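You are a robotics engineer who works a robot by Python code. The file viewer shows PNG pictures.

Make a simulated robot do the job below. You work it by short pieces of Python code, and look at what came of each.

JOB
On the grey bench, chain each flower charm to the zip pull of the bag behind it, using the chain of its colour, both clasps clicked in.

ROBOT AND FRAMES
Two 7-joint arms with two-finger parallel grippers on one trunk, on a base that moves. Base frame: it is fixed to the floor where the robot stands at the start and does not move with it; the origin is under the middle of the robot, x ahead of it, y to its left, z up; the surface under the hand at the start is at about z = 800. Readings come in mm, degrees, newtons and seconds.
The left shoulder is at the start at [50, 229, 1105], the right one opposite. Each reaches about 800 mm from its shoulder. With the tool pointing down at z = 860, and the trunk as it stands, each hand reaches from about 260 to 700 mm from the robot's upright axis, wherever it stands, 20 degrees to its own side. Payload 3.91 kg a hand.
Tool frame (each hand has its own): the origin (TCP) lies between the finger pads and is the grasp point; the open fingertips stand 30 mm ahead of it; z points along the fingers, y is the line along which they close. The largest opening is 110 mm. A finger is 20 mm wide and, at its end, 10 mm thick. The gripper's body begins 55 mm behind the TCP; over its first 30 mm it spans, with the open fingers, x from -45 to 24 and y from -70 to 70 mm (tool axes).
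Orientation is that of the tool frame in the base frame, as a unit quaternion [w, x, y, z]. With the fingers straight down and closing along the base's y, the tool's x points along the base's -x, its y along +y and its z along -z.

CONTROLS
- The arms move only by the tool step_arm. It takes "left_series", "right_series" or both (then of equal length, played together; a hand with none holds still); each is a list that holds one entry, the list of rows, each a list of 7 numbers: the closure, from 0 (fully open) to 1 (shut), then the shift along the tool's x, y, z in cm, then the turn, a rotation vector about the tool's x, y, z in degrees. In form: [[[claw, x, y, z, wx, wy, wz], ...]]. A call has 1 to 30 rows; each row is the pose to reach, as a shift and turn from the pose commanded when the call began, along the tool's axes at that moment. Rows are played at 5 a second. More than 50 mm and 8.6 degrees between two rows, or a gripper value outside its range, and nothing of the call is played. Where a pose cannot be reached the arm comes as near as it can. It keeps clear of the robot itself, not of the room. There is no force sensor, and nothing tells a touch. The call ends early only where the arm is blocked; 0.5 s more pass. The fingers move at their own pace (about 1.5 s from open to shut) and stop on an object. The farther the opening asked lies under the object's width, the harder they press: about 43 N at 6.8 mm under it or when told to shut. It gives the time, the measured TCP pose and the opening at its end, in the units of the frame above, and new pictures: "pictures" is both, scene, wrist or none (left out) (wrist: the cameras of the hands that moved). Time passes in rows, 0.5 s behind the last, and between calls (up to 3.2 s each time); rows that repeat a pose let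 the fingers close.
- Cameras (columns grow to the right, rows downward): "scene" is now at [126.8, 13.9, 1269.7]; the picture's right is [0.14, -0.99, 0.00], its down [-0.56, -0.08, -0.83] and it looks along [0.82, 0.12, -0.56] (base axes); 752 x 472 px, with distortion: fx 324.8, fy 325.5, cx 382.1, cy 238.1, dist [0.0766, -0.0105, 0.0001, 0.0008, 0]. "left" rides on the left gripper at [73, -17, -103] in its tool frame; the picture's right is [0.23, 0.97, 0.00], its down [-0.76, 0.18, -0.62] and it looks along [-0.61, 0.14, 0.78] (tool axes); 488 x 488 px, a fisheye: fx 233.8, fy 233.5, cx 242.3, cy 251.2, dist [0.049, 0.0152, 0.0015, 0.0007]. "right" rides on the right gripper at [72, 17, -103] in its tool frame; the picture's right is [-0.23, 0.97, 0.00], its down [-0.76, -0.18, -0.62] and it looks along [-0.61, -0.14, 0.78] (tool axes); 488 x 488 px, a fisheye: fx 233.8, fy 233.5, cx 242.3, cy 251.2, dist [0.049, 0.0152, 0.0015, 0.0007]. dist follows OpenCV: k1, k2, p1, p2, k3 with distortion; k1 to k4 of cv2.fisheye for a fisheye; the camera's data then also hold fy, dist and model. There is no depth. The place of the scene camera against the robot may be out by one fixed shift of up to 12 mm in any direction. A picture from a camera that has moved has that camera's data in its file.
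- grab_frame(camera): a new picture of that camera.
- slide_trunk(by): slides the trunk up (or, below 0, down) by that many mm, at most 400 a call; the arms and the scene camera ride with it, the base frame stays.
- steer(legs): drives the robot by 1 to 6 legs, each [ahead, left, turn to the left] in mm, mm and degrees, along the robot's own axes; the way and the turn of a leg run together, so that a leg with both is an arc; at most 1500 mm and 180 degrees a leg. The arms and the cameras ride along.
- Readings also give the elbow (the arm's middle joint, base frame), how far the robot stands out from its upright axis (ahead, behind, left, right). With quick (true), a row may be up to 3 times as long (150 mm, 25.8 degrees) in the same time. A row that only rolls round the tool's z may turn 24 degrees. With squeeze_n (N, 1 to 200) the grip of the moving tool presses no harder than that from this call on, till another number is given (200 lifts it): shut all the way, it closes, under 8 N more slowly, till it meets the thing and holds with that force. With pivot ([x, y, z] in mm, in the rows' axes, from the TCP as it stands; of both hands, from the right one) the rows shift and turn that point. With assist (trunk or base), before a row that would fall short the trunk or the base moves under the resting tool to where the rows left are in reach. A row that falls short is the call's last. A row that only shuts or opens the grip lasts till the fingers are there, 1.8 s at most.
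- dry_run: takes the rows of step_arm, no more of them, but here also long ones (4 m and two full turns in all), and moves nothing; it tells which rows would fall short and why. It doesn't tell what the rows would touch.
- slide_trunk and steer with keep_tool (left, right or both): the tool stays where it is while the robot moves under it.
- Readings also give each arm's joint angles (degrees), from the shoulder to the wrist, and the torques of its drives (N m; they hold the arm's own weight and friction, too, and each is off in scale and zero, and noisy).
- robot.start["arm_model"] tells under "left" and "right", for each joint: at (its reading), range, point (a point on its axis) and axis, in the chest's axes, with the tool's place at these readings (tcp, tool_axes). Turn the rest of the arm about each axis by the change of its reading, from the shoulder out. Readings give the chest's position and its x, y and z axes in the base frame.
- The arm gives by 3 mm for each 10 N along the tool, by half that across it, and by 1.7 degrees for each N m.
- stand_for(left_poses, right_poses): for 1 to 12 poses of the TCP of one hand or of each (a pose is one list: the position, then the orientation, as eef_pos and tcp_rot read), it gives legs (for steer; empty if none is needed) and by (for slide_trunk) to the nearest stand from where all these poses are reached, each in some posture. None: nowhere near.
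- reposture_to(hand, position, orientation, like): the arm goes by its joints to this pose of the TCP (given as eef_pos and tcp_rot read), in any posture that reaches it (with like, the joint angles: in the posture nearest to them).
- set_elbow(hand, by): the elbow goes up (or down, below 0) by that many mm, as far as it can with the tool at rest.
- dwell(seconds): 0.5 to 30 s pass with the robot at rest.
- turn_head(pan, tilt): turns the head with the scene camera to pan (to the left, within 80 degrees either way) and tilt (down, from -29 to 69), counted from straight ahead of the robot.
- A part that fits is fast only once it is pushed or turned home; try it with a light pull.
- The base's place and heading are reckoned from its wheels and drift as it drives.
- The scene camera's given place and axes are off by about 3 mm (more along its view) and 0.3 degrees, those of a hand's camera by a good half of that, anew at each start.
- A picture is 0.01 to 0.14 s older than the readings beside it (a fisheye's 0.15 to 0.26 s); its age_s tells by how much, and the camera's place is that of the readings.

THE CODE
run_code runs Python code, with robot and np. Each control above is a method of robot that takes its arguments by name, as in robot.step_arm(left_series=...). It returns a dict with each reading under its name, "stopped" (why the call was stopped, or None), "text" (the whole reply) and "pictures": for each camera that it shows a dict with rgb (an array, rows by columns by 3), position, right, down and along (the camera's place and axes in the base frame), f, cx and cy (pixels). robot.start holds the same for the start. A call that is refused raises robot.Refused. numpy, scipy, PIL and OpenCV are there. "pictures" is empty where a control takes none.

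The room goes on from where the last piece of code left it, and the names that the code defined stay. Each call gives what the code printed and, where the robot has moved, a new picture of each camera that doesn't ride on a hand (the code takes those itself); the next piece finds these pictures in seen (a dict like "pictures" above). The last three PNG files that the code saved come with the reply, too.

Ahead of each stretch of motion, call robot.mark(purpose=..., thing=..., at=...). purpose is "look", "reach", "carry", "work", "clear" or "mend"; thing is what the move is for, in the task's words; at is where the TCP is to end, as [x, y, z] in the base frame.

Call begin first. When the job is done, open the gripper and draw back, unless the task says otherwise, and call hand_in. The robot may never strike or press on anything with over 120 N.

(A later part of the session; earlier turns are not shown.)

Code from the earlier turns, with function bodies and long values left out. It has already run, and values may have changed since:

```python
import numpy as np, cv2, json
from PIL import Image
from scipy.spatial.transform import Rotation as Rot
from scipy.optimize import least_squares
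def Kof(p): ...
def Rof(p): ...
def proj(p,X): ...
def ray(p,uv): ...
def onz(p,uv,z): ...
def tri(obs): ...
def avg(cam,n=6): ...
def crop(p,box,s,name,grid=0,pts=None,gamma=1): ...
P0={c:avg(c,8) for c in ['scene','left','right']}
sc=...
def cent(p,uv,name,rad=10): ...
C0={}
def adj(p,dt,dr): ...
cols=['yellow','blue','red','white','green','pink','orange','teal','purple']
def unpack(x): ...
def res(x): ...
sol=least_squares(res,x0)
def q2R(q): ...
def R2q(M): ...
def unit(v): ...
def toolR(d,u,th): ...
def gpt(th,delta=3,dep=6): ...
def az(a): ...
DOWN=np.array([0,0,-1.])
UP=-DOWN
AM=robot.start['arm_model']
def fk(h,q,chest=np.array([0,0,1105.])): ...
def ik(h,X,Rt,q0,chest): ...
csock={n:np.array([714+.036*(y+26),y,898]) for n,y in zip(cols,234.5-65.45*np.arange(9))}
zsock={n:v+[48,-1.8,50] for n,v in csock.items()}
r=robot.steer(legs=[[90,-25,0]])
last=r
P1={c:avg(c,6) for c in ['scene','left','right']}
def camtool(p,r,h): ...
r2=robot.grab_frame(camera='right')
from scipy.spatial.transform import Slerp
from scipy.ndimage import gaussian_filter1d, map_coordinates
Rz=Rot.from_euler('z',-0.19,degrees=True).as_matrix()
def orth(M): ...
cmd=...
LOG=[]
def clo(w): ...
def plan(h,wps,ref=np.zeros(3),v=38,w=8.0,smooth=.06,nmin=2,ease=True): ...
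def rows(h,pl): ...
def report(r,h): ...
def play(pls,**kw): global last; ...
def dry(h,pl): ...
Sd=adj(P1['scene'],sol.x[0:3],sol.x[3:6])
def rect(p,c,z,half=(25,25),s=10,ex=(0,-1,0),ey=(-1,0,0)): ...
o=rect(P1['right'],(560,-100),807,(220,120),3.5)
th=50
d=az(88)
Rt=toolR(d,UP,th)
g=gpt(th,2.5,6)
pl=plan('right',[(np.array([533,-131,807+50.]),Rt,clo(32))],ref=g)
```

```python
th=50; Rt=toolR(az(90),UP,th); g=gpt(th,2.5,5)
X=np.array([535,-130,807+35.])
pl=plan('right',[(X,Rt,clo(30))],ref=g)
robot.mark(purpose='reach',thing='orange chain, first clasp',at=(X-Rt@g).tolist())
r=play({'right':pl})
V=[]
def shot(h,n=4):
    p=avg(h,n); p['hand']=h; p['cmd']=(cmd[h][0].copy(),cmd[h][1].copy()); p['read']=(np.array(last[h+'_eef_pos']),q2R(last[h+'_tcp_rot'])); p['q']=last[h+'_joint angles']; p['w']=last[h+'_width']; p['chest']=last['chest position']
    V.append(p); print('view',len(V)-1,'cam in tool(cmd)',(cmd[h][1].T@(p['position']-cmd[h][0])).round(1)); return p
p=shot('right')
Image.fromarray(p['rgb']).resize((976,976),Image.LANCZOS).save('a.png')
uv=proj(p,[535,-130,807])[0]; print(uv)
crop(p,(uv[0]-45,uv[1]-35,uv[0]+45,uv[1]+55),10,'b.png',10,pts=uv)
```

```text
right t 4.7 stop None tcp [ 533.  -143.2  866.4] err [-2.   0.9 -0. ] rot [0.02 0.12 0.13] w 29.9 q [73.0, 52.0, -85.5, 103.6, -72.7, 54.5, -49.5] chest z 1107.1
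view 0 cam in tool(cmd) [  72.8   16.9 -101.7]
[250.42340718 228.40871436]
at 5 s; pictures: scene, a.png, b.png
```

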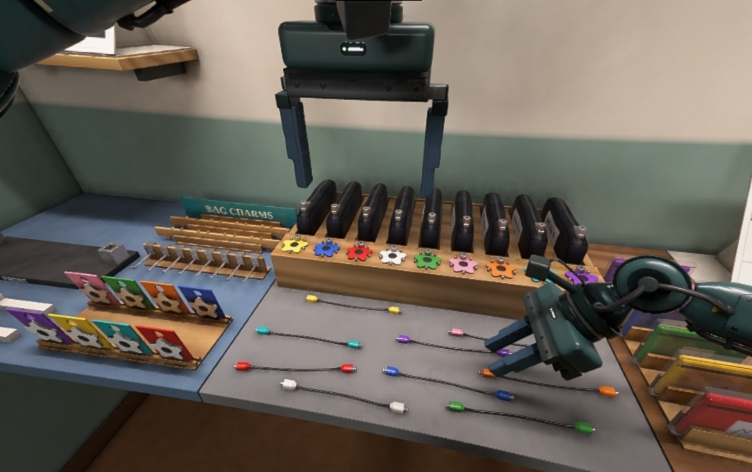

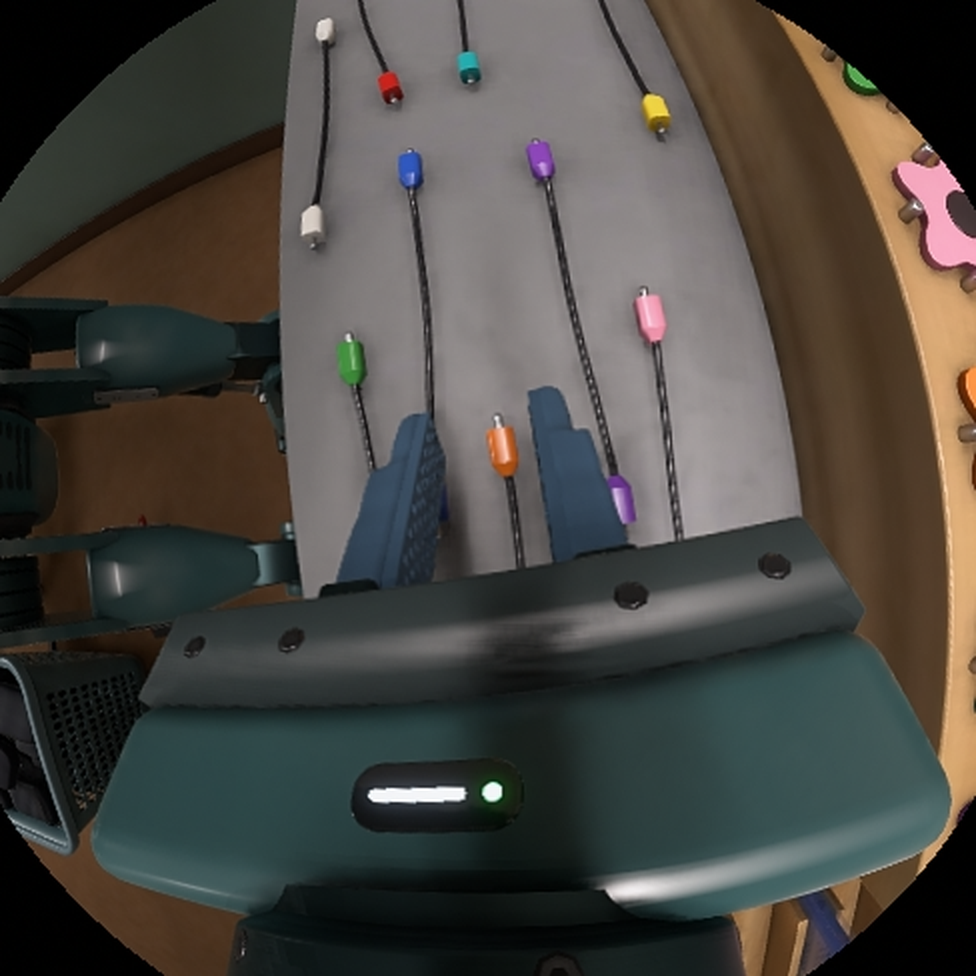

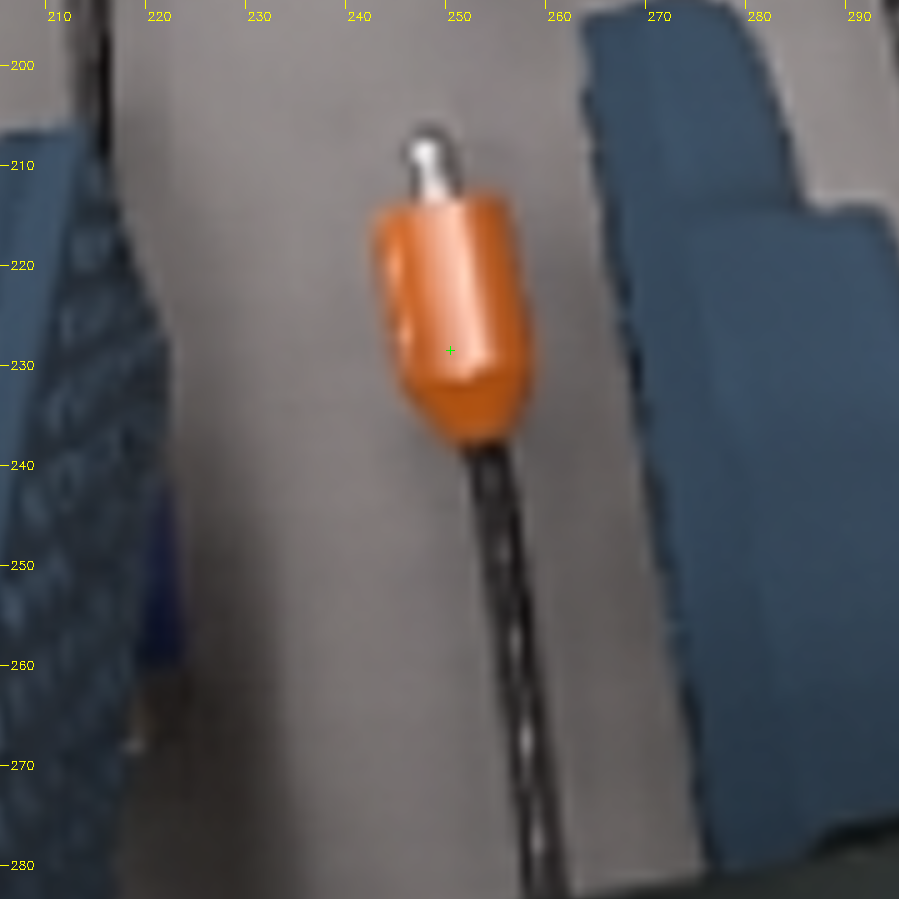

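```python
def toolcam(h,dt=(0,0,0),dr=(0,0,0)):
    ps=[(P0[h],robot.start)]
    p=dict(P0[h]); s=1 if h=='right' else -1
    M=np.array([[-0.2285*s,0.9735,0],[-0.7618,-0.1788*s,-0.6227],[-0.6061,-0.1423*s,0.7825]])
    p['position']=np.array([72.5,17.*s,-103.2]); p['right'],p['down'],p['along']=orth(M); return adj(p,np.array(dt,float),np.array(dr,float))
TC={h:toolcam(h) for h in('left','right')}
def fpts(w): return np.array([[x,s*(w/2+t),z] for s in(-1,1) for x,t,z in((10,0,30),(-10,0,30),(10,10,30),(10,0,0),(-10,0,0),(10,0,-30))])
a=crop(V[0],(180,180,320,300),7,None,10,pts=proj(TC['right'],fpts(29.9)),gamma=.6)
b=crop(P1['right'],(310,170,400,290),7,None,10,pts=proj(TC['right'],fpts(109.9)),gamma=.6)
c=crop(P1['right'],(100,205,190,325),7,None,10,pts=proj(TC['right'],fpts(109.9)),gamma=.6)
Image.fromarray(a).save('a.png');Image.fromarray(np.hstack([c,b])).save('b.png')
def seg(p,uv,name,rad):
    u,v=int(round(uv[0])),int(round(uv[1])); im=p['rgb'].astype(float); y0,y1,x0,x1=max(v-rad,0),v+rad+1,max(u-rad,0),u+rad+1
    w=im[y0:y1,x0:x1]; bg=np.median(w.reshape(-1,3),0)
    if name.startswith('white'): s=w.mean(2)-bg.mean()
    else:
        ch=w-w.mean(2,keepdims=True); cb=bg-bg.mean(); s=np.linalg.norm(ch-cb,axis=2)
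    s4=cv2.resize(s,None,fx=4,fy=4,interpolation=cv2.INTER_LINEAR)
    m=(s4>0.33*np.percentile(s,98)).astype(np.uint8)
    n,lab,st,ce=cv2.connectedComponentsWithStats(m)
    k=1+np.argmax(st[1:,4]/(1+np.linalg.norm(ce[1:]/4+[x0,y0]-uv,axis=1)))
    hull=cv2.convexHull(np.argwhere(lab==k)[:,::-1].astype(np.float32)); mo=cv2.moments(hull)
    return (np.array([mo['m10'],mo['m01']])/mo['m00']-1.5)/4+[x0,y0]
names=['orangeL','pinkL','greenL','purpleL','blueL','whiteR','redR','tealR','yellowR']
views=[Sd,P1['left'],P1['right'],V[0]]
O={}
for n in names:
    O[n]=[seg(p,proj(p,C0[n]+[1,0,-1])[0],n,rd) for p,rd in zip(views,(10,9,11,20))]
    print(n,tri([(views[i],O[n][i]) for i in(1,2,3)]),tri([(views[i],O[n][i]) for i in(2,3)])[0].round(1))
```

```text
orangeL (array([ 536.45425633, -128.77972115,  807.43066578]), [array([ 0.1, -0.2]), array([ 1. , -0.2]), array([0.9, 1.8])]) [ 536.2 -127.3  800.4]
pinkL (array([606.98535897, -84.8155798 , 807.47253683]), [array([ 0. , -0.2]), array([ 0.7, -0.3]), array([1.1, 1.1])]) [620.1 -66.6 760. ]
greenL (array([477.39351622, -76.75306039, 808.33500213]), [array([0.1, 0.1]), array([0.8, 0.1]), array([-0. ,  1.5])]) [477.1 -76.  806.7]
purpleL (array([578.79507863,   5.01453111, 808.76640348]), [array([-0.1,  0.1]), array([ 0.4, -0.1]), array([0.3, 0.6])]) [5.778e+02 3.000e-01 8.150e+02]
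blueL (array([516.96336508,  17.7691154 , 809.13904915]), [array([-0. ,  0.2]), array([0.4, 0. ]), array([-0.3,  0.8])]) [517.3  16.2 811.1]
whiteR (array([464.05312709,   4.70947606, 809.78386235]), [array([0. , 0.1]), array([0.5, 0.2]), array([-0.3,  0.9])]) [464.2   4.6 810. ]
redR (array([512.39566849,  89.0874481 , 807.44642159]), [array([-0. ,  0.1]), array([0.2, 0. ]), array([-0.2,  0.4])]) [512.6  87.7 808.7]
tealR (array([557.09957102,  88.23557002, 807.25131308]), [array([-0.1,  0.1]), array([ 0.2, -0.1]), array([-0.1,  0.3])]) [557.1  86.3 809.1]
yellowR (array([643.08023127,  29.42113042, 805.64414229]), [array([-0. , -0.1]), array([ 0.3, -0.2]), array([0.5, 0.3])]) [642.1  27.5 807.8]
at 5 s; pictures: a.png, b.png
```

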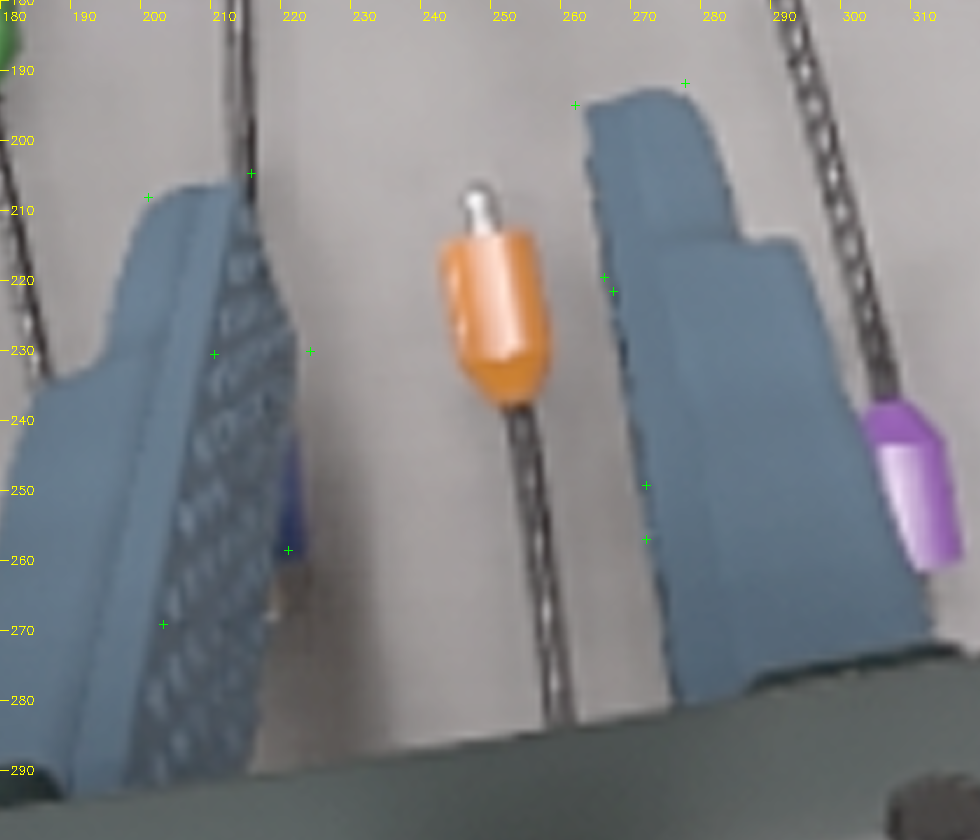

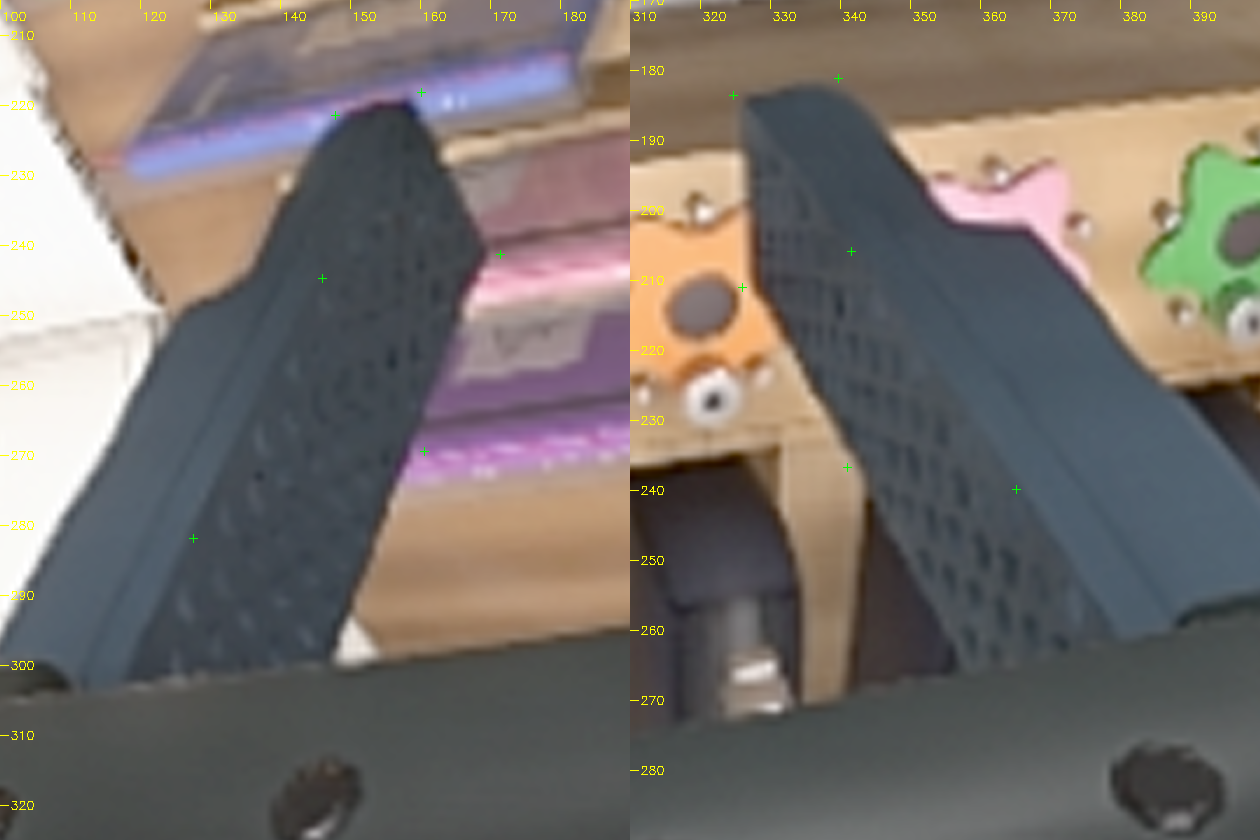

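```python
def hullof(p,uv,name,rad,thr=.4):
    u,v=int(round(uv[0])),int(round(uv[1])); im=p['rgb'].astype(float); y0,y1,x0,x1=max(v-rad,0),v+rad+1,max(u-rad,0),u+rad+1
    w=im[y0:y1,x0:x1]; bg=np.median(w.reshape(-1,3),0)
    if name.startswith('white'): s=w.mean(2)-bg.mean()
    else:
        ch=w-w.mean(2,keepdims=True); cb=bg-bg.mean(); c=(ch-cb)
        cw=c[max(v-y0-rad//3,0):v-y0+rad//3+1,max(u-x0-rad//3,0):u-x0+rad//3+1].reshape(-1,3); nn=np.linalg.norm(cw,axis=1); e=unit(cw[nn>=np.percentile(nn,70)].mean(0))
        s=c@e
    s4=cv2.resize(s,None,fx=6,fy=6,interpolation=cv2.INTER_CUBIC)
    m=(s4>thr*np.percentile(s,98)).astype(np.uint8)
    n,lab,st,ce=cv2.connectedComponentsWithStats(m)
    k=1+np.argmax(st[1:,4]/(3+np.linalg.norm(ce[1:]/6+[x0,y0]-uv,axis=1))**2)
    return (cv2.convexHull(np.argwhere(lab==k)[:,::-1].astype(np.float32))[:,0]-2.5)/6+[x0,y0]
def hcent(H):
    mo=cv2.moments(cv2.convexHull(np.array(H,np.float32)-np.float32(np.mean(H,0)))); return np.array([mo['m10'],mo['m01']])/mo['m00']+np.mean(H,0)
ANG=np.linspace(0,2*np.pi,24,endpoint=False)
RAD,LC,LT,LP=5.55,13.3,19.2,6.3
def body(F,d):
    d=unit(d); e1=unit(np.cross(d,[.3,.5,.8])); e2=np.cross(d,e1); ring=np.outer(np.cos(ANG),e1)+np.outer(np.sin(ANG),e2)
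    return np.r_[F+RAD*ring,F-LC*d+RAD*ring,F-LT*d+2.3*ring]
def hcam(h,he,X,M):
    t=adj(TC[h],he[:3],he[3:]); p=dict(t); p['position']=X+M@t['position']; p['right'],p['down'],p['along']=Rof(t)@M.T; return p
def prior(p,h,read,cm=None):
    M1=Rof(p).T@Rof(TC[h]); X1=p['position']-M1@TC[h]['position']
    Xs=[X1,read[0]]+([cm[0]] if cm else []); Ms=[M1,read[1]]+([cm[1]] if cm else [])
    return np.mean(Xs,0),Rot.from_matrix(Ms).mean().as_matrix()
rd=lambda r,h:(np.array(r[h+'_eef_pos']),q2R(r[h+'_tcp_rot']))
r1={'left_eef_pos':[496.0,51.3,1156.5],'left_tcp_rot':[0,.001,1,.001],'right_eef_pos':[579.0,-248.2,1078.9],'right_tcp_rot':[0,.002,1,0]}
BV=[('left',P0['left'],prior(P0['left'],'left',rd(robot.start,'left'))),('right',P0['right'],prior(P0['right'],'right',rd(robot.start,'right'))),
    ('left',P1['left'],prior(P1['left'],'left',rd(r1,'left'))),('right',P1['right'],prior(P1['right'],'right',rd(r1,'right'))),('right',V[0],prior(V[0],'right',V[0]['read'],V[0]['cmd']))]
CN=list(sc); dirn={n:az(90 if n[-1]=='L' else -90) for n in CN}
OB=[]
for i,(h,p,_) in enumerate(BV):
    for n in CN:
        uv=proj(p,C0[n]+[2,1,-1])[0]; dist=np.linalg.norm(p['position']-C0[n])
        if not(12<uv[0]<476 and 12<uv[1]<300): continue
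        if n=='pinkL' and i<2: continue
        if i==4 and n not in names+['whiteL']: continue
        if n.startswith('white') : continue
        H=hullof(p,uv,n,int(4600/dist)); c=hcent(H)
        if np.linalg.norm(c-uv)<4: OB.append((i,n,c))
FO=[(29.9,(10,-1),(213.7,206.2)),(29.9,(10,1),(263.4,195.2)),(29.9,(-10,-1),(222.2,229)),(109.9,(10,-1),(158.2,219.3)),(109.9,(10,1),(326.3,183.9)),(109.9,(-10,-1),(169.2,241)),(109.9,(-10,1),(327.9,209.7))]
def unp(x):
    he={'left':x[0:6],'right':x[6:12]}; k=12; cams=[];T=[]
    for h,p,(X,M) in BV:
        X2=X+x[k:k+3]; M2=Rot.from_rotvec(np.radians(x[k+3:k+6])).as_matrix()@M; k+=6; cams.append(hcam(h,he[h],X2,M2)); T.append((X2,M2))
    return he,cams,T,x[k],x[k+1:k+4],dict(zip(CN,x[k+4:].reshape(-1,2)))
def res(x):
    he,cams,T,zc,fe,A=unp(x); r=[x[:12]/np.tile([1.2]*3+[.12]*3,2),x[12:12+6*len(BV)]/np.tile([.6]*3+[.08]*3,len(BV)),(fe-[1,1,.3])/[.7,.7,.4]]
    for i,n,c in OB: r.append((hcent(proj(cams[i],body(np.r_[A[n],zc],dirn[n])))-c)/.3)
    t=adj(TC['right'],he['right'][:3],he['right'][3:])
    for w,(a,s),uv in FO: r.append((proj(t,[np.sign(a)*(10-fe[1]),s*(w/2+fe[0]),30-fe[2]])[0]-uv)/.35)
    r+= [(A[n]-(C0[n]+9*dirn[n])[:2])/20 for n in CN]
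    return np.concatenate(r)
x0=np.r_[np.zeros(12+6*len(BV)),807,1,1,0,np.array([(C0[n]+9*dirn[n])[:2] for n in CN]).ravel()]
s2=least_squares(res,x0,loss='soft_l1',diff_step=None,x_scale=1,jac=lambda x:np.array([(res(x+.02*e)-res(x-.02*e))/.04 for e in np.eye(len(x))]).T,max_nfev=12)
he,cams,T,zc,fe,A=unp(s2.x); print(len(OB),np.sqrt(np.mean(s2.fun**2)))
print({k:v.round(2) for k,v in he.items()},zc,fe.round(2)); print(s2.x[12:42].reshape(-1,6).round(2))
print({n:v.round(1).tolist() for n,v in A.items()})
print('tool',T[4][0].round(1),'cmd',cmd['right'][0].round(1))
cov=np.linalg.inv(s2.jac.T@s2.jac); e=np.zeros(len(x0)); e[42]=1; e[38]=-1; print('sd of height',np.sqrt(e@cov@e))
print(T[4][1].T@(np.r_[A['orangeL'],zc]-T[4][0]))
```

```text
66 1.3962555643879127
{'left': array([ 0.06, -0.03, -0.08,  0.19,  0.1 ,  0.1 ]), 'right': array([-0.18,  0.07,  0.08,  0.17, -0.06, -0.09])} 807.1617201466202 [1.11 0.86 0.08]
[[ 0.01 -0.01  0.04 -0.01 -0.06 -0.03]
 [-0.04 -0.   -0.07 -0.05  0.13 -0.1 ]
 [-0.07 -0.02  0.04 -0.06  0.17 -0.02]
 [-0.14  0.03 -0.02  0.03  0.4   0.08]
 [-0.32 -0.28 -0.14 -0.53  0.27  0.33]]
{'yellowL': [646.0, 199.0], 'yellowR': [640.5, 19.1], 'tealL': [560.4, 257.0], 'tealR': [554.0, 77.9], 'redL': [491.7, 257.3], 'redR': [509.0, 79.0], 'whiteL': [474.4, 175.4], 'whiteR': [463.3, -5.8], 'purpleL': [576.1, 12.4], 'purpleR': [576.0, -167.2], 'blueL': [514.0, 25.3], 'blueR': [502.1, -154.4], 'greenL': [474.3, -69.8], 'greenR': [475.2, -250.1], 'orangeL': [533.5, -121.8], 'orangeR': [533.6, -301.8], 'pinkL': [604.1, -77.5], 'pinkR': [598.1, -257.2]}
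tool [ 534.  -143.7  865.9] cmd [ 535.  -144.1  866.4]
sd of height 2.138040118742942
[-2.03876818e+01  2.93034126e-02  5.93482773e+01]
at 5 s; pictures: none, as the robot has not moved
```

```python
def gn(f,x,it=5,eps=.02,c=2.5):
    x=np.array(x,float)
    for k in range(it):
        r=f(x); J=np.array([(f(x+eps*e)-r)/eps for e in np.eye(len(x))]).T
        w=np.ones(len(r)) if k==0 else 1/np.sqrt(1+(r/c)**2)
        x=x-np.linalg.lstsq(J*w[:,None],r*w,rcond=None)[0]
    r=f(x); return x,r,np.linalg.pinv((J*w[:,None]).T@(J*w[:,None]))
x,rr,cov=gn(res,x0,5)
he,cams,T,zc,fe,A=unp(x); print(len(OB),np.sqrt(np.mean(rr**2)))
print({k:v.round(2) for k,v in he.items()},zc,fe.round(2)); print(x[12:42].reshape(-1,6).round(2))
print({n:v.round(1).tolist() for n,v in A.items()})
print('tool',T[4][0].round(1),'cmd',cmd['right'][0].round(1))
e=np.zeros(len(x0)); e[42]=1; e[38]=-1; print('sd of height',np.sqrt(e@cov@e))
print(T[4][1].T@(np.r_[A['orangeL'],zc]-T[4][0]))
print([(n,(rr[45+2*k:47+2*k]*.3).round(2).tolist()) for k,(i,n,c) in enumerate(OB) if i==4])
```

```text
66 0.5320738848654141
{'left': array([ 0.32,  1.11, -2.83,  0.01,  0.03,  0.07]), 'right': array([-0.47,  0.21,  0.57,  0.02, -0.08, -0.04])} 805.5301431158484 [1.03 0.69 0.39]
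[[ 0.2   0.26  0.11  0.01 -0.02 -0.01]
 [ 0.4   0.31 -0.84 -0.02 -0.02 -0.1 ]
 [-0.28 -0.01  0.28 -0.03  0.04 -0.02]
 [-0.61  0.17  0.13  0.03  0.04  0.03]
 [ 0.2  -1.31  0.14 -0.05 -0.05  0.17]]
{'yellowL': [649.0, 202.2], 'yellowR': [642.5, 21.8], 'tealL': [563.1, 262.4], 'tealR': [556.5, 82.3], 'redL': [493.7, 262.4], 'redR': [511.4, 83.3], 'whiteL': [474.4, 175.4], 'whiteR': [463.3, -5.8], 'purpleL': [578.7, 14.6], 'purpleR': [578.1, -165.6], 'blueL': [516.1, 27.8], 'blueR': [503.9, -152.2], 'greenL': [476.1, -68.2], 'greenR': [476.8, -248.8], 'orangeL': [535.8, -120.7], 'orangeR': [535.8, -301.0], 'pinkL': [606.8, -76.5], 'pinkR': [600.8, -256.4]}
tool [ 534.5 -144.8  866.2] cmd [ 535.  -144.1  866.4]
sd of height 0.9982741905160388
[-20.49101144   1.36065145  62.00264687]
[('yellowR', [-0.01, -0.52]), ('tealR', [-0.03, 0.64]), ('redR', [0.01, 0.57]), ('purpleL', [-0.03, -0.26]), ('blueL', [-0.09, -0.15]), ('greenL', [-0.01, 0.08]), ('orangeL', [0.15, 0.28]), ('pinkL', [0.13, -0.1])]
at 5 s; pictures: none, as the robot has not moved
```

```python
for h in he: TC[h]=adj(TC[h],he[h][:3]*(1 if h=='right' else .3),he[h][3:])
FACE={n:np.r_[v,805.5] for n,v in A.items()}
def dt_(th): t=np.radians(th); return np.array([np.sin(t),0,np.cos(t)])
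def ut_(th): t=np.radians(th); return np.array([np.cos(t),0,-np.sin(t)])
h='right'; th=50; Ft=gpt(th,11.5,4.6); print('face in tool',Ft)
rel=np.array([-20.49,1.36,62.0]); Fw=cmd[h][0]+cmd[h][1]@rel; print(Fw)
Rt=cmd[h][1].copy()
pl=plan(h,[(Fw,Rt,clo(22))],ref=Ft,v=16)
pl+=[(pl[-1][0],Rt,1.0)]
robot.mark(purpose='reach',thing='orange chain, first clasp',at=pl[-1][0].tolist())
r=play({h:pl})
p=shot(h)
uv=proj(TC[h],[Ft,Ft+LP*dt_(th),Ft-LT*dt_(th)]); print(uv)
crop(p,(200,180,290,260),10,'b.png',10,pts=uv)
```

```text
face in tool [ 1.7663341   0.         33.86825307]
[ 536.36       -119.9666027   805.74373579]
right t 6.5 stop None tcp [ 537.3 -144.   830.9] err [ 0.9 -0.9  0.3] rot [0.02 0.12 0.13] w 9.9 q [70.4, 50.6, -87.9, 100.5, -73.1, 51.2, -53.2] chest z 1106.7
view 1 cam in tool(cmd) [  70.9   17.8 -103.6]
[[241.18533229 207.65809759]
 [239.526126   198.54540115]
 [246.34841171 236.22862456]]
at 7 s; pictures: scene, b.png
```

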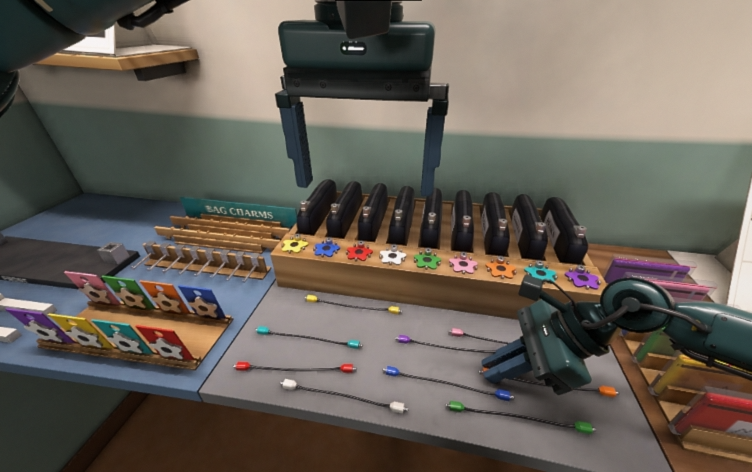

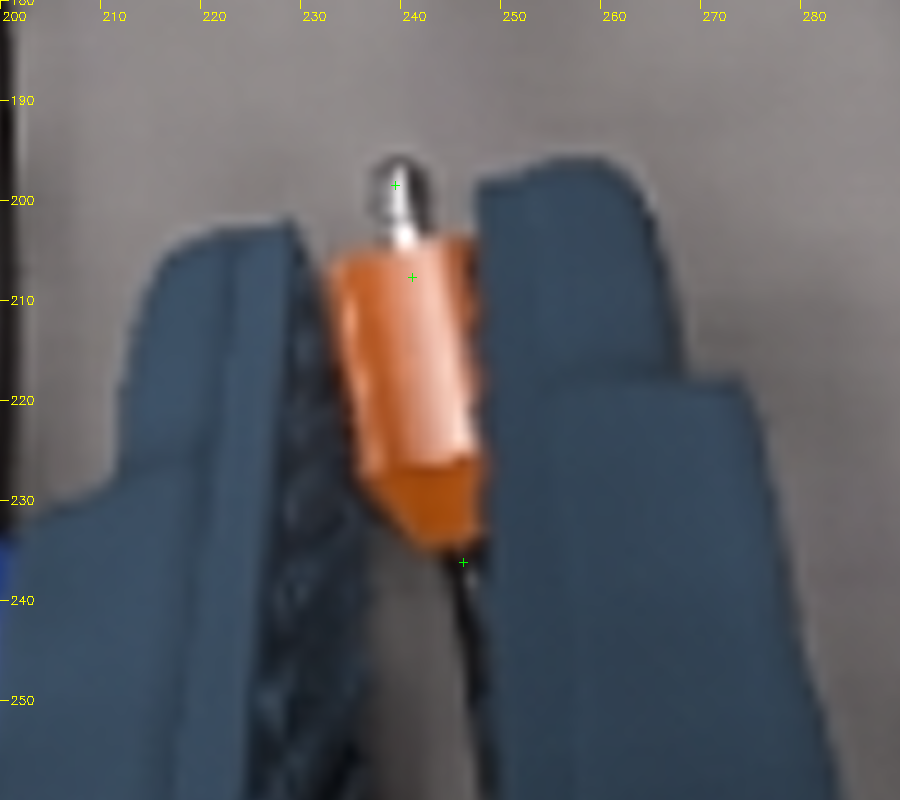

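```python
Ft=gpt(th,13.2,4.6)
R0=cmd[h][1].copy(); R1=toolR(DOWN,-az(15),th)
sl=Slerp([0,1],Rot.from_matrix([R0,R1])); Rs=lambda a: sl(a).as_matrix()
wps=[((536,-125,840),Rs(.1),1),((540,-150,915),Rs(.55),1),((575,-165,962),Rs(.85),1),((640,-170,962),R1,1)]
pl=plan(h,wps,ref=Ft,v=25,w=7); dry(h,pl)
robot.mark(purpose='carry',thing='orange chain to the orange flower charm',at=pl[-1][0].tolist())
r=play({h:pl})
p=shot(h)
Image.fromarray(p['rgb']).resize((976,976),Image.LANCZOS).save('a.png')
def scene(n=3):
    p=avg('scene',n); return adj(p,sol.x[0:3],sol.x[3:6])
s=scene(); uv=proj(s,(640,-170,900))[0]
crop(s,(uv[0]-90,uv[1]-80,uv[0]+90,uv[1]+90),5,'b.png')
```

```text
20 rows: every row is in reach
right t 11.0 stop None tcp [ 617.8 -175.   985.5] err [ 1.8  1.4 -1.3] rot [-0.14 -0.15  0.02] w 9.9 q [98.7, 50.8, -99.2, 119.7, -132.2, 59.2, -112.0] chest z 1104.5
view 2 cam in tool(cmd) [  73.3   18.3 -102.8]
at 13 s; pictures: scene, a.png, b.png
```

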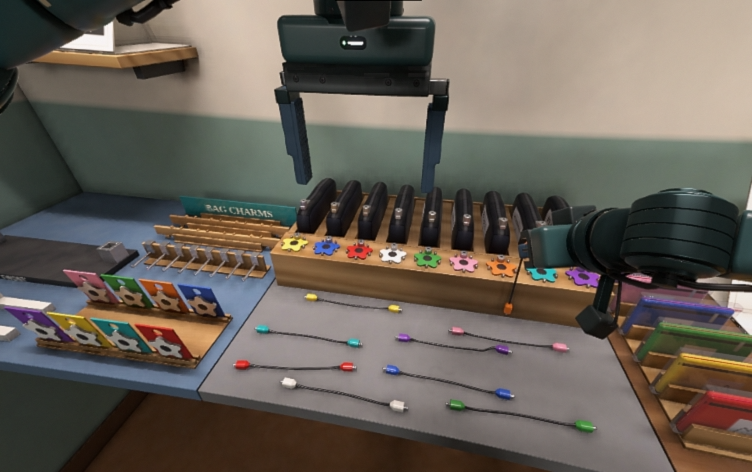

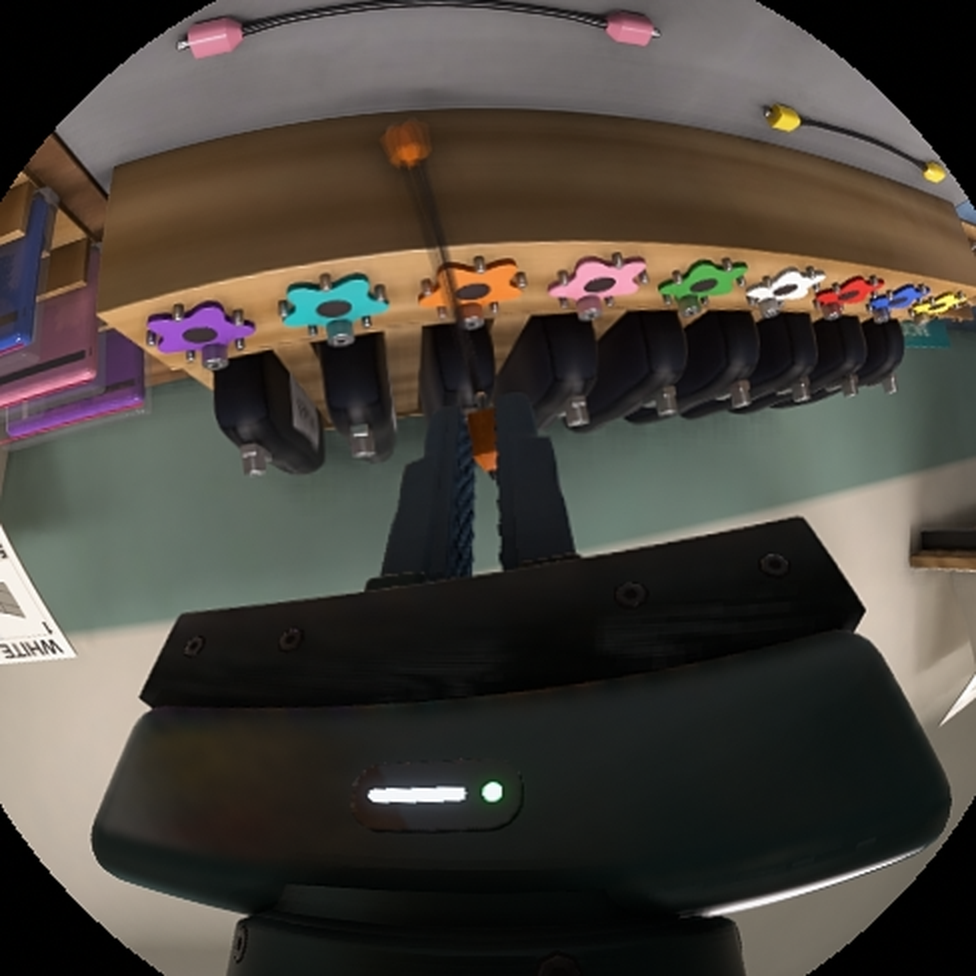

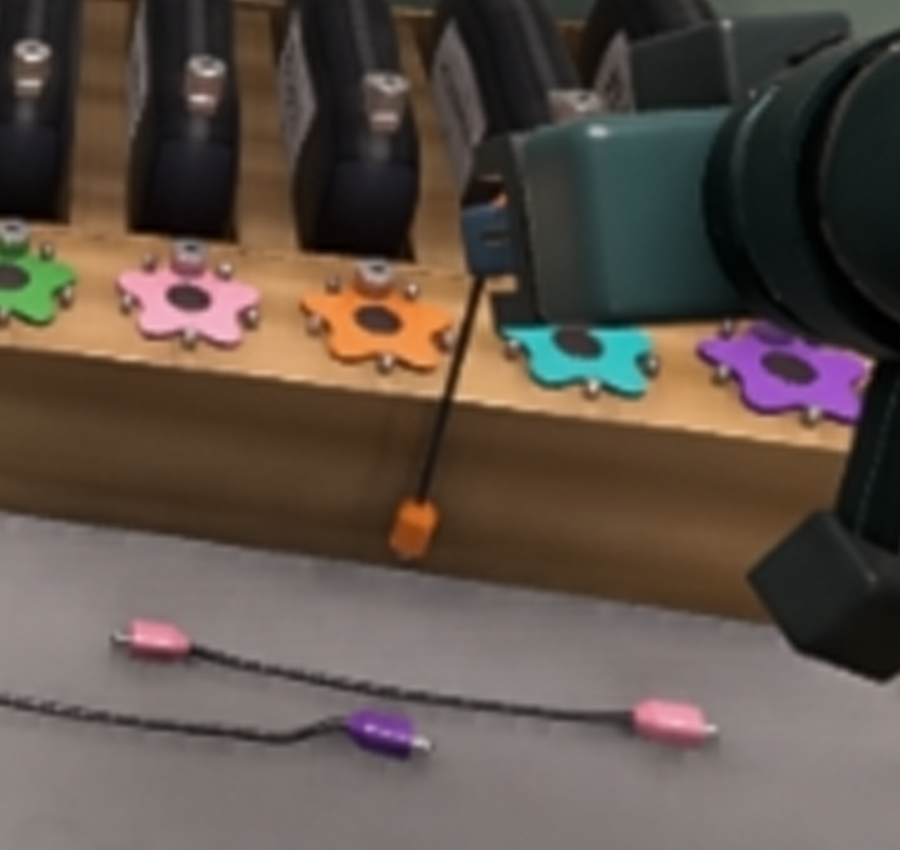

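```python
p=shot(h,3); V.pop(2)
crop(p,(190,50,320,260),6,'a.png',10,gamma=.6)
pl_=avg('left',3)
uv=proj(pl_,(640,-170,940))[0]; print(uv)
crop(pl_,(0,150,130,300),7,'b.png',10,gamma=.7)
```

```text
view 3 cam in tool(cmd) [  73.3   18.4 -102.8]
[ 97.43929657 209.18061433]
at 13 s; pictures: a.png, b.png
```

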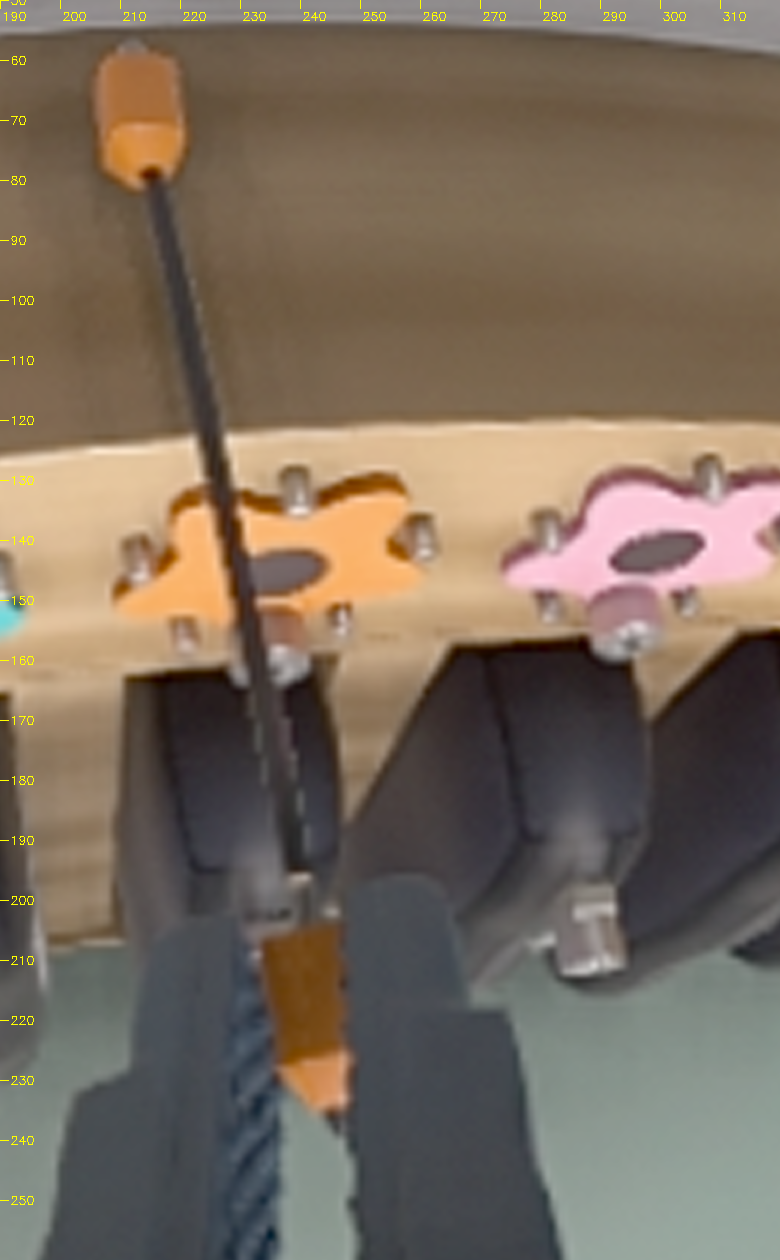

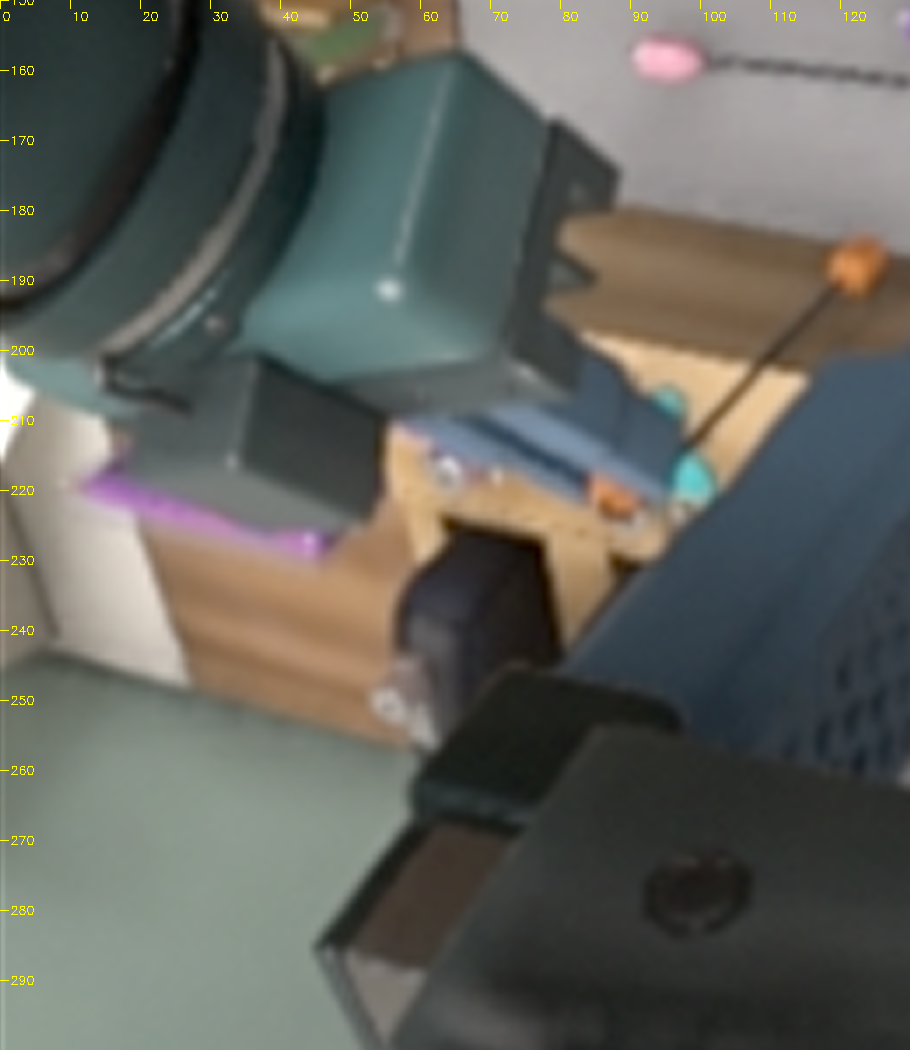

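```python
s=scene(); pL=avg('left',3)
cS_=seg(s,proj(s,(647,-168,840))[0],'orange',12)
X,e=tri([(V[2],(213.3,69.5)),(pL,(122.2,188.2))]); print('free clasp centre',X,e)
Fw=cmd['right'][0]+cmd['right'][1]@Ft; print('held face',Fw, X-Fw)
ch=np.array([87.6,-25.3,1105])
FtL=gpt(45,14.1,8.5); print(FtL)
for n in cols:
    y=csock[n][1]-ch[1]; off=0
    out=n.ljust(7)
    for hh,X_,a,t,F_,q0 in(('right',zsock[n]+[0,0,15],50,50,Ft,[95,45,-100,100,-120,55,-100]),('left',csock[n]+[0,0,15],-50,45,FtL,[95,45,-100,100,-120,55,-100]),('left',np.array([620,csock[n][1]+20,860]),-50,45,FtL,[95,45,-100,100,-120,55,-100])):
        Rt=toolR(DOWN,-az(a),t); q,e=ik(hh,X_-Rt@F_,Rt,np.array(q0,float),ch); out+=' %s %s %.0f'%(hh[0],q.round().astype(int).tolist(),e)
    print(out)
```

```text
free clasp centre [ 648.51401039 -170.6499793   833.22586125] [array([-0.4,  0.8]), array([ 0.2, -0.3])]
held face [ 640. -170.  962.] [   8.51401039   -0.6499793  -128.77413875]
[ 5.98061325  0.         33.95979797]
yellow  r [92, -22, -98, 28, -90, 34, -172] 31 l [113, 43, -147, 74, -164, -32, -95] 40 l [121, 63, -147, 110, -101, 13, -172] 44
blue    r [93, -10, -97, 42, -90, 36, -172] 15 l [116, 38, -147, 81, -164, -22, -90] 32 l [120, 54, -147, 110, -94, 10, -172] 22
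red     r [94, 3, -97, 56, -90, 36, -172] 10 l [103, 42, -115, 91, -90, 28, -172] 29 l [113, 48, -137, 108, -90, 13, -172] 3
white   r [95, 14, -98, 67, -90, 35, -172] 11 l [98, 34, -107, 87, -90, 32, -172] 14 l [93, 47, -109, 108, -109, 30, -159] 0
green   r [97, 24, -100, 75, -90, 34, -172] 18 l [95, 25, -102, 81, -90, 36, -172] 1 l [92, 36, -108, 105, -118, 33, -145] 0
pink    r [99, 34, -104, 82, -90, 31, -172] 28 l [91, 16, -97, 75, -97, 39, -166] 0 l [91, 25, -106, 100, -122, 36, -137] 0
orange  r [103, 41, -110, 87, -90, 28, -172] 42 l [91, 5, -98, 66, -98, 40, -163] 0 l [90, 14, -105, 92, -123, 38, -132] 0
teal    r [109, 47, -119, 90, -90, 23, -172] 58 l [89, -7, -96, 53, -98, 41, -164] 0 l [89, 2, -104, 82, -122, 40, -132] 0
purple  r [115, 40, -147, 64, -164, -41, -90] 30 l [88, -23, -94, 32, -94, 41, -172] 2 l [87, -10, -102, 68, -119, 41, -136] 0
at 13 s; pictures: none, as the robot has not moved
```

```python
from scipy.spatial import cKDTree
def boxpts(lo,hi,st):
    ax=[np.linspace(a,b,max(2,int(np.ceil((b-a)/st))+1)) for a,b in zip(lo,hi)]
    G=np.stack(np.meshgrid(*ax,indexing='ij'),-1).reshape(-1,3); m=((np.isclose(G,lo))|(np.isclose(G,hi))).any(1); return G[m]
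def handpts(h,w,fingers=True):
    s=1 if h=='right' else -1; P_=[]
    if fingers:
        for k in(-1,1):
            P_.append(boxpts([-10,w/2,0],[10,w/2+11,30],5)*[1,k,1]); P_.append(boxpts([-10,w/2,-55],[10,w/2+17,0],8)*[1,k,1])
    P_.append(boxpts([-24,-60,-108],[24,60,-55],10)); P_.append(boxpts([-47,-25,-130],[-24,25,-70],12))
    P_.append(boxpts([55,17*s-20,-128],[100,17*s+20,-88],10))
    a=np.linspace(0,2*np.pi,24,endpoint=False)
    for z in np.arange(-110,-240,-13): P_.append(np.c_[np.cos(a),np.sin(a),0*a]*(45 if z>-150 else 58)+[0,0,z])
    return np.vstack(P_)
def envdist(X):
    xr=X[:,0]-.036*(X[:,1]+26)
    def bd(lo,hi):
        Q=np.c_[xr,X[:,1:]]; d=np.maximum(np.array(lo)-Q,Q-np.array(hi)); return np.linalg.norm(np.maximum(d,0),axis=1)+np.minimum(d.max(1),0)
    return {'bench':(X[:,2]-800).min(),'block':bd([662,-322,800],[900,271,886]).min(),'bags':min(bd([744,-305,800],[900,250,935]).min(),bd([775,-305,800],[900,250,955]).min()),
            'side':min(bd([430,-600,800],[800,-335,895]).min(),bd([470,310,800],[800,700,880]).min())}
def check(pls):
    n=max(len(v) for v in pls.values()); mn={}
    for i in range(n):
        W={}
        for h in cmd:
            p,M,g=(pls[h][min(i,len(pls[h])-1)] if h in pls else cmd[h]); W[h]=p+handpts(h,max(110*(1-g),10))@M.T
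            if h in pls:
                for k,v in envdist(W[h]).items():
                    if v<mn.get(h[0]+k,(1e9,))[0]: mn[h[0]+k]=(round(float(v),1),i)
        d=cKDTree(W['left']).query(W['right'])[0].min()
        if d<mn.get('hands',(1e9,))[0]: mn['hands']=(round(float(d),1),i)
    print('clear:',{k:v for k,v in mn.items() if v[0]<60 or k=='hands'})
def dry2(pls):
    n=max(len(v) for v in pls.values()); pls={h:v+[v[-1]]*(n-len(v)) for h,v in pls.items()}
    check(pls); r=robot.dry_run(**{h+'_series':[rows(h,v[:30])] for h,v in pls.items()}); print(n,'rows:',r['text'][:700])
for n in cols:
    out=n.ljust(7)
    for hh,X_,sg,t,F_ in(('right',zsock[n]+[0,0,15],1,50,Ft),('left',csock[n]+[0,0,15],-1,45,FtL)):
        for a in range(55,-11,-5):
            Rt=toolR(DOWN,-az(a*sg),t); q,e=ik(hh,X_-Rt@F_,Rt,np.array([95,35,-100,90,-120,45,-130.]),ch)
            if e<.5 and q[6]>-155: break
        out+=' %s az %d %s %.0f'%(hh[0],a*sg,q.round().astype(int).tolist(),e)
    print(out)
RR=toolR(DOWN,-az(20),50); RL=toolR(DOWN,-az(-45),45)
plR=plan('right',[((612,-165,990),RR,1)],ref=Ft,v=12)
G=np.array([620.5,-163.5,852]); plL=plan('left',[(G-RL[:,2]*140+[0,20,20],Slerp([0,1],Rot.from_matrix([cmd['left'][1],RL]))(.7).as_matrix(),clo(50)),(G-RL[:,2]*45,RL,clo(32))],ref=FtL,v=35,w=7)
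dry2({'right':plR,'left':plL})
```

```text
yellow  r az -10 [89, -23, -90, 42, -141, 62, -99] 91 l az -20 [91, 56, -96, 93, -108, 42, -155] 0
blue    r az 35 [93, -15, -96, 39, -104, 41, -152] 0 l az -25 [92, 50, -99, 94, -109, 42, -151] 0
red     r az 35 [96, 0, -99, 58, -106, 40, -145] 0 l az -30 [94, 42, -100, 93, -110, 41, -148] 0
white   r az 35 [97, 12, -101, 70, -107, 39, -145] 0 l az -35 [95, 34, -102, 90, -109, 40, -147] 0
green   r az 35 [97, 23, -101, 77, -105, 38, -149] 0 l az -40 [95, 25, -102, 85, -106, 39, -149] 0
pink    r az 30 [98, 32, -101, 84, -109, 39, -145] 0 l az -45 [94, 15, -101, 77, -102, 38, -154] 0
orange  r az 25 [97, 40, -100, 88, -111, 41, -144] 0 l az -45 [93, 4, -100, 68, -104, 40, -151] 0
teal    r az 20 [96, 48, -98, 90, -112, 42, -145] 0 l az -45 [91, -8, -98, 55, -103, 42, -154] 0
purple  r az 15 [95, 54, -96, 91, -111, 42, -148] 0 l az 10 [85, -23, -90, 49, -141, 69, -94] 77
clear: {'lblock': (37.2, 10), 'hands': (14.0, 8)}
11 rows: every row is in reach
at 13 s; pictures: scene
```

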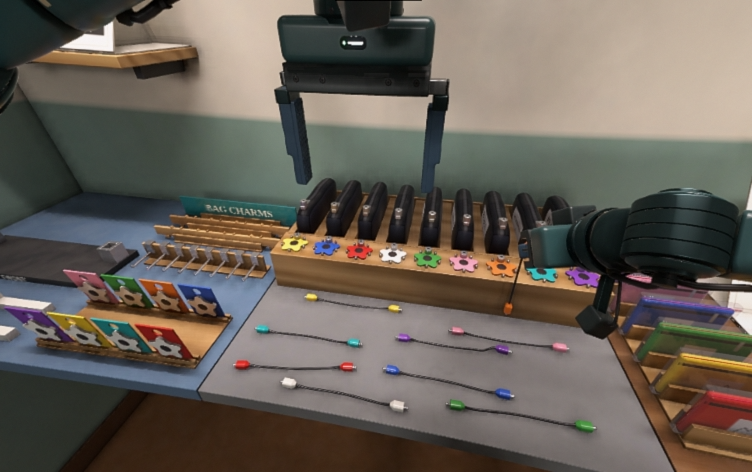

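```python
RR=toolR(DOWN,-az(25),50); RL=toolR(DOWN,-az(-48),45)
def mid(Ra,Rb,a): return Slerp([0,1],Rot.from_matrix([Ra,Rb]))(a).as_matrix()
plR=plan('right',[((612,-165,992),RR,1)],ref=Ft,v=10)
G=np.array([620.5,-162.5,854]); plL=plan('left',[(np.array([540,-40,920]),mid(cmd['left'][1],RL,.75),clo(50)),(G-az(-48)*42+[0,0,5],RL,clo(32))],ref=FtL,v=35,w=7)
dry2({'right':plR,'left':plL})
sv=dict(cmd); cmd['right']=list(plR[-1]); check({'left':[(G-RL@FtL,RL,clo(32))]}); cmd.update(sv)
```

```text
clear: {'lbench': (59.0, 11), 'lblock': (40.5, 11), 'hands': (59.3, 11)}
12 rows: every row is in reach
clear: {'lbench': (54.0, 0), 'lblock': (11.3, 0), 'hands': (28.5, 0)}
at 13 s; pictures: scene
```

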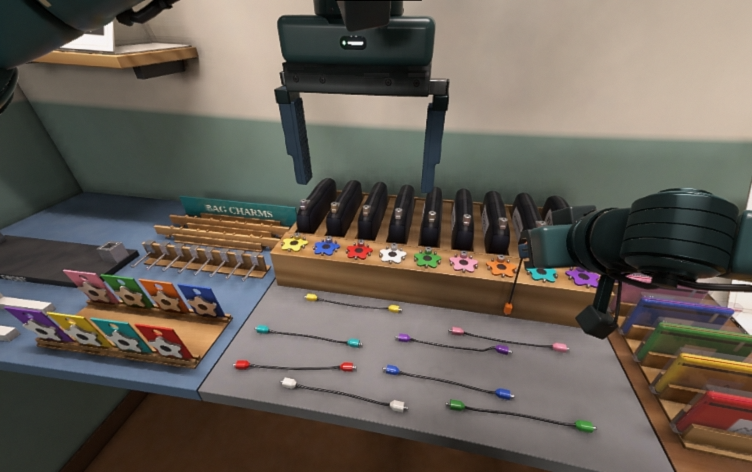

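```python
RL=toolR(DOWN,-az(-48),50); FtL=gpt(50,15.3,10); FtR=Ft.copy()
plL=plan('left',[(np.array([540,-40,920]),mid(cmd['left'][1],RL,.75),clo(50)),(G-az(-48)*42+[0,0,5],RL,clo(32))],ref=FtL,v=35,w=7)
dry2({'right':plR,'left':plL})
robot.mark(purpose='reach',thing='orange chain, hanging second clasp',at=plL[-1][0].tolist())
r=play({'right':plR,'left':plL})
```

```text
clear: {'lbench': (59.0, 11), 'lblock': (39.4, 11), 'hands': (66.4, 11)}
12 rows: every row is in reach
right t 16.5 stop None tcp [ 588.8 -175.2 1016.8] err [-0.7  0.3 -0. ] rot [ 0.12 -0.01 -0.1 ] w 9.9 q [102.6, 56.8, -97.7, 123.8, -121.8, 53.5, -125.0] chest z 1105.6
left t 16.5 stop None tcp [ 580.5 -117.2  885.4] err [ 1.1 -0.3 -0.5] rot [ 0.13 -0.21 -0.21] w 32.5 q [82.5, 18.6, -99.5, 101.6, -140.5, 44.1, -122.7] chest z 1105.6
at 17 s; pictures: scene
```

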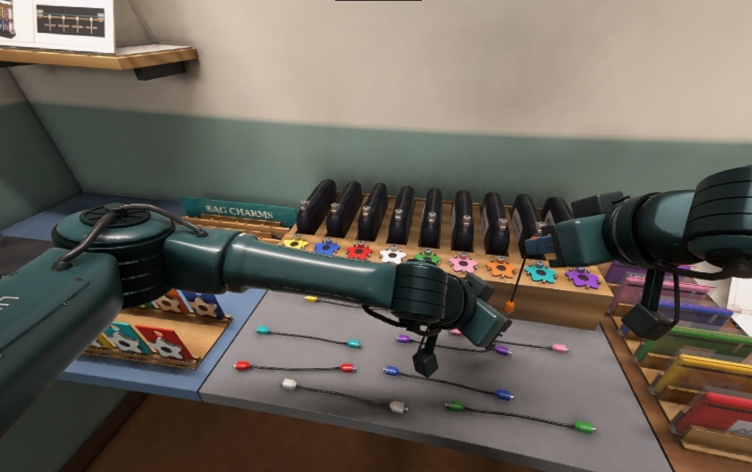

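```python
pR=shot('right',3); pL=shot('left',3)
Image.fromarray(np.hstack([crop(pR,(60,0,430,300),2.5,None,gamma=.8),crop(pL,(60,0,430,300),2.5,None,gamma=.8)])).save('a.png')
def zoom(p,X,half=(30,30),s=10,pts=None,gamma=.8):
    uv=np.round(proj(p,X)[0]); return crop(p,(uv[0]-half[0],uv[1]-half[1],uv[0]+half[0],uv[1]+half[1]),s,None,10,pts=None if pts is None else proj(p,pts),gamma=gamma)
def save(ims,name='b.png'): Image.fromarray(np.hstack(ims)).save(name)
save([zoom(pR,G+[0,0,9],pts=G),zoom(pL,G+[0,0,9],pts=G)])
```

```text
view 3 cam in tool(cmd) [  72.4   18.1 -104.1]
view 4 cam in tool(cmd) [  72.6  -15.7 -102.9]
at 20 s; pictures: a.png, b.png
```

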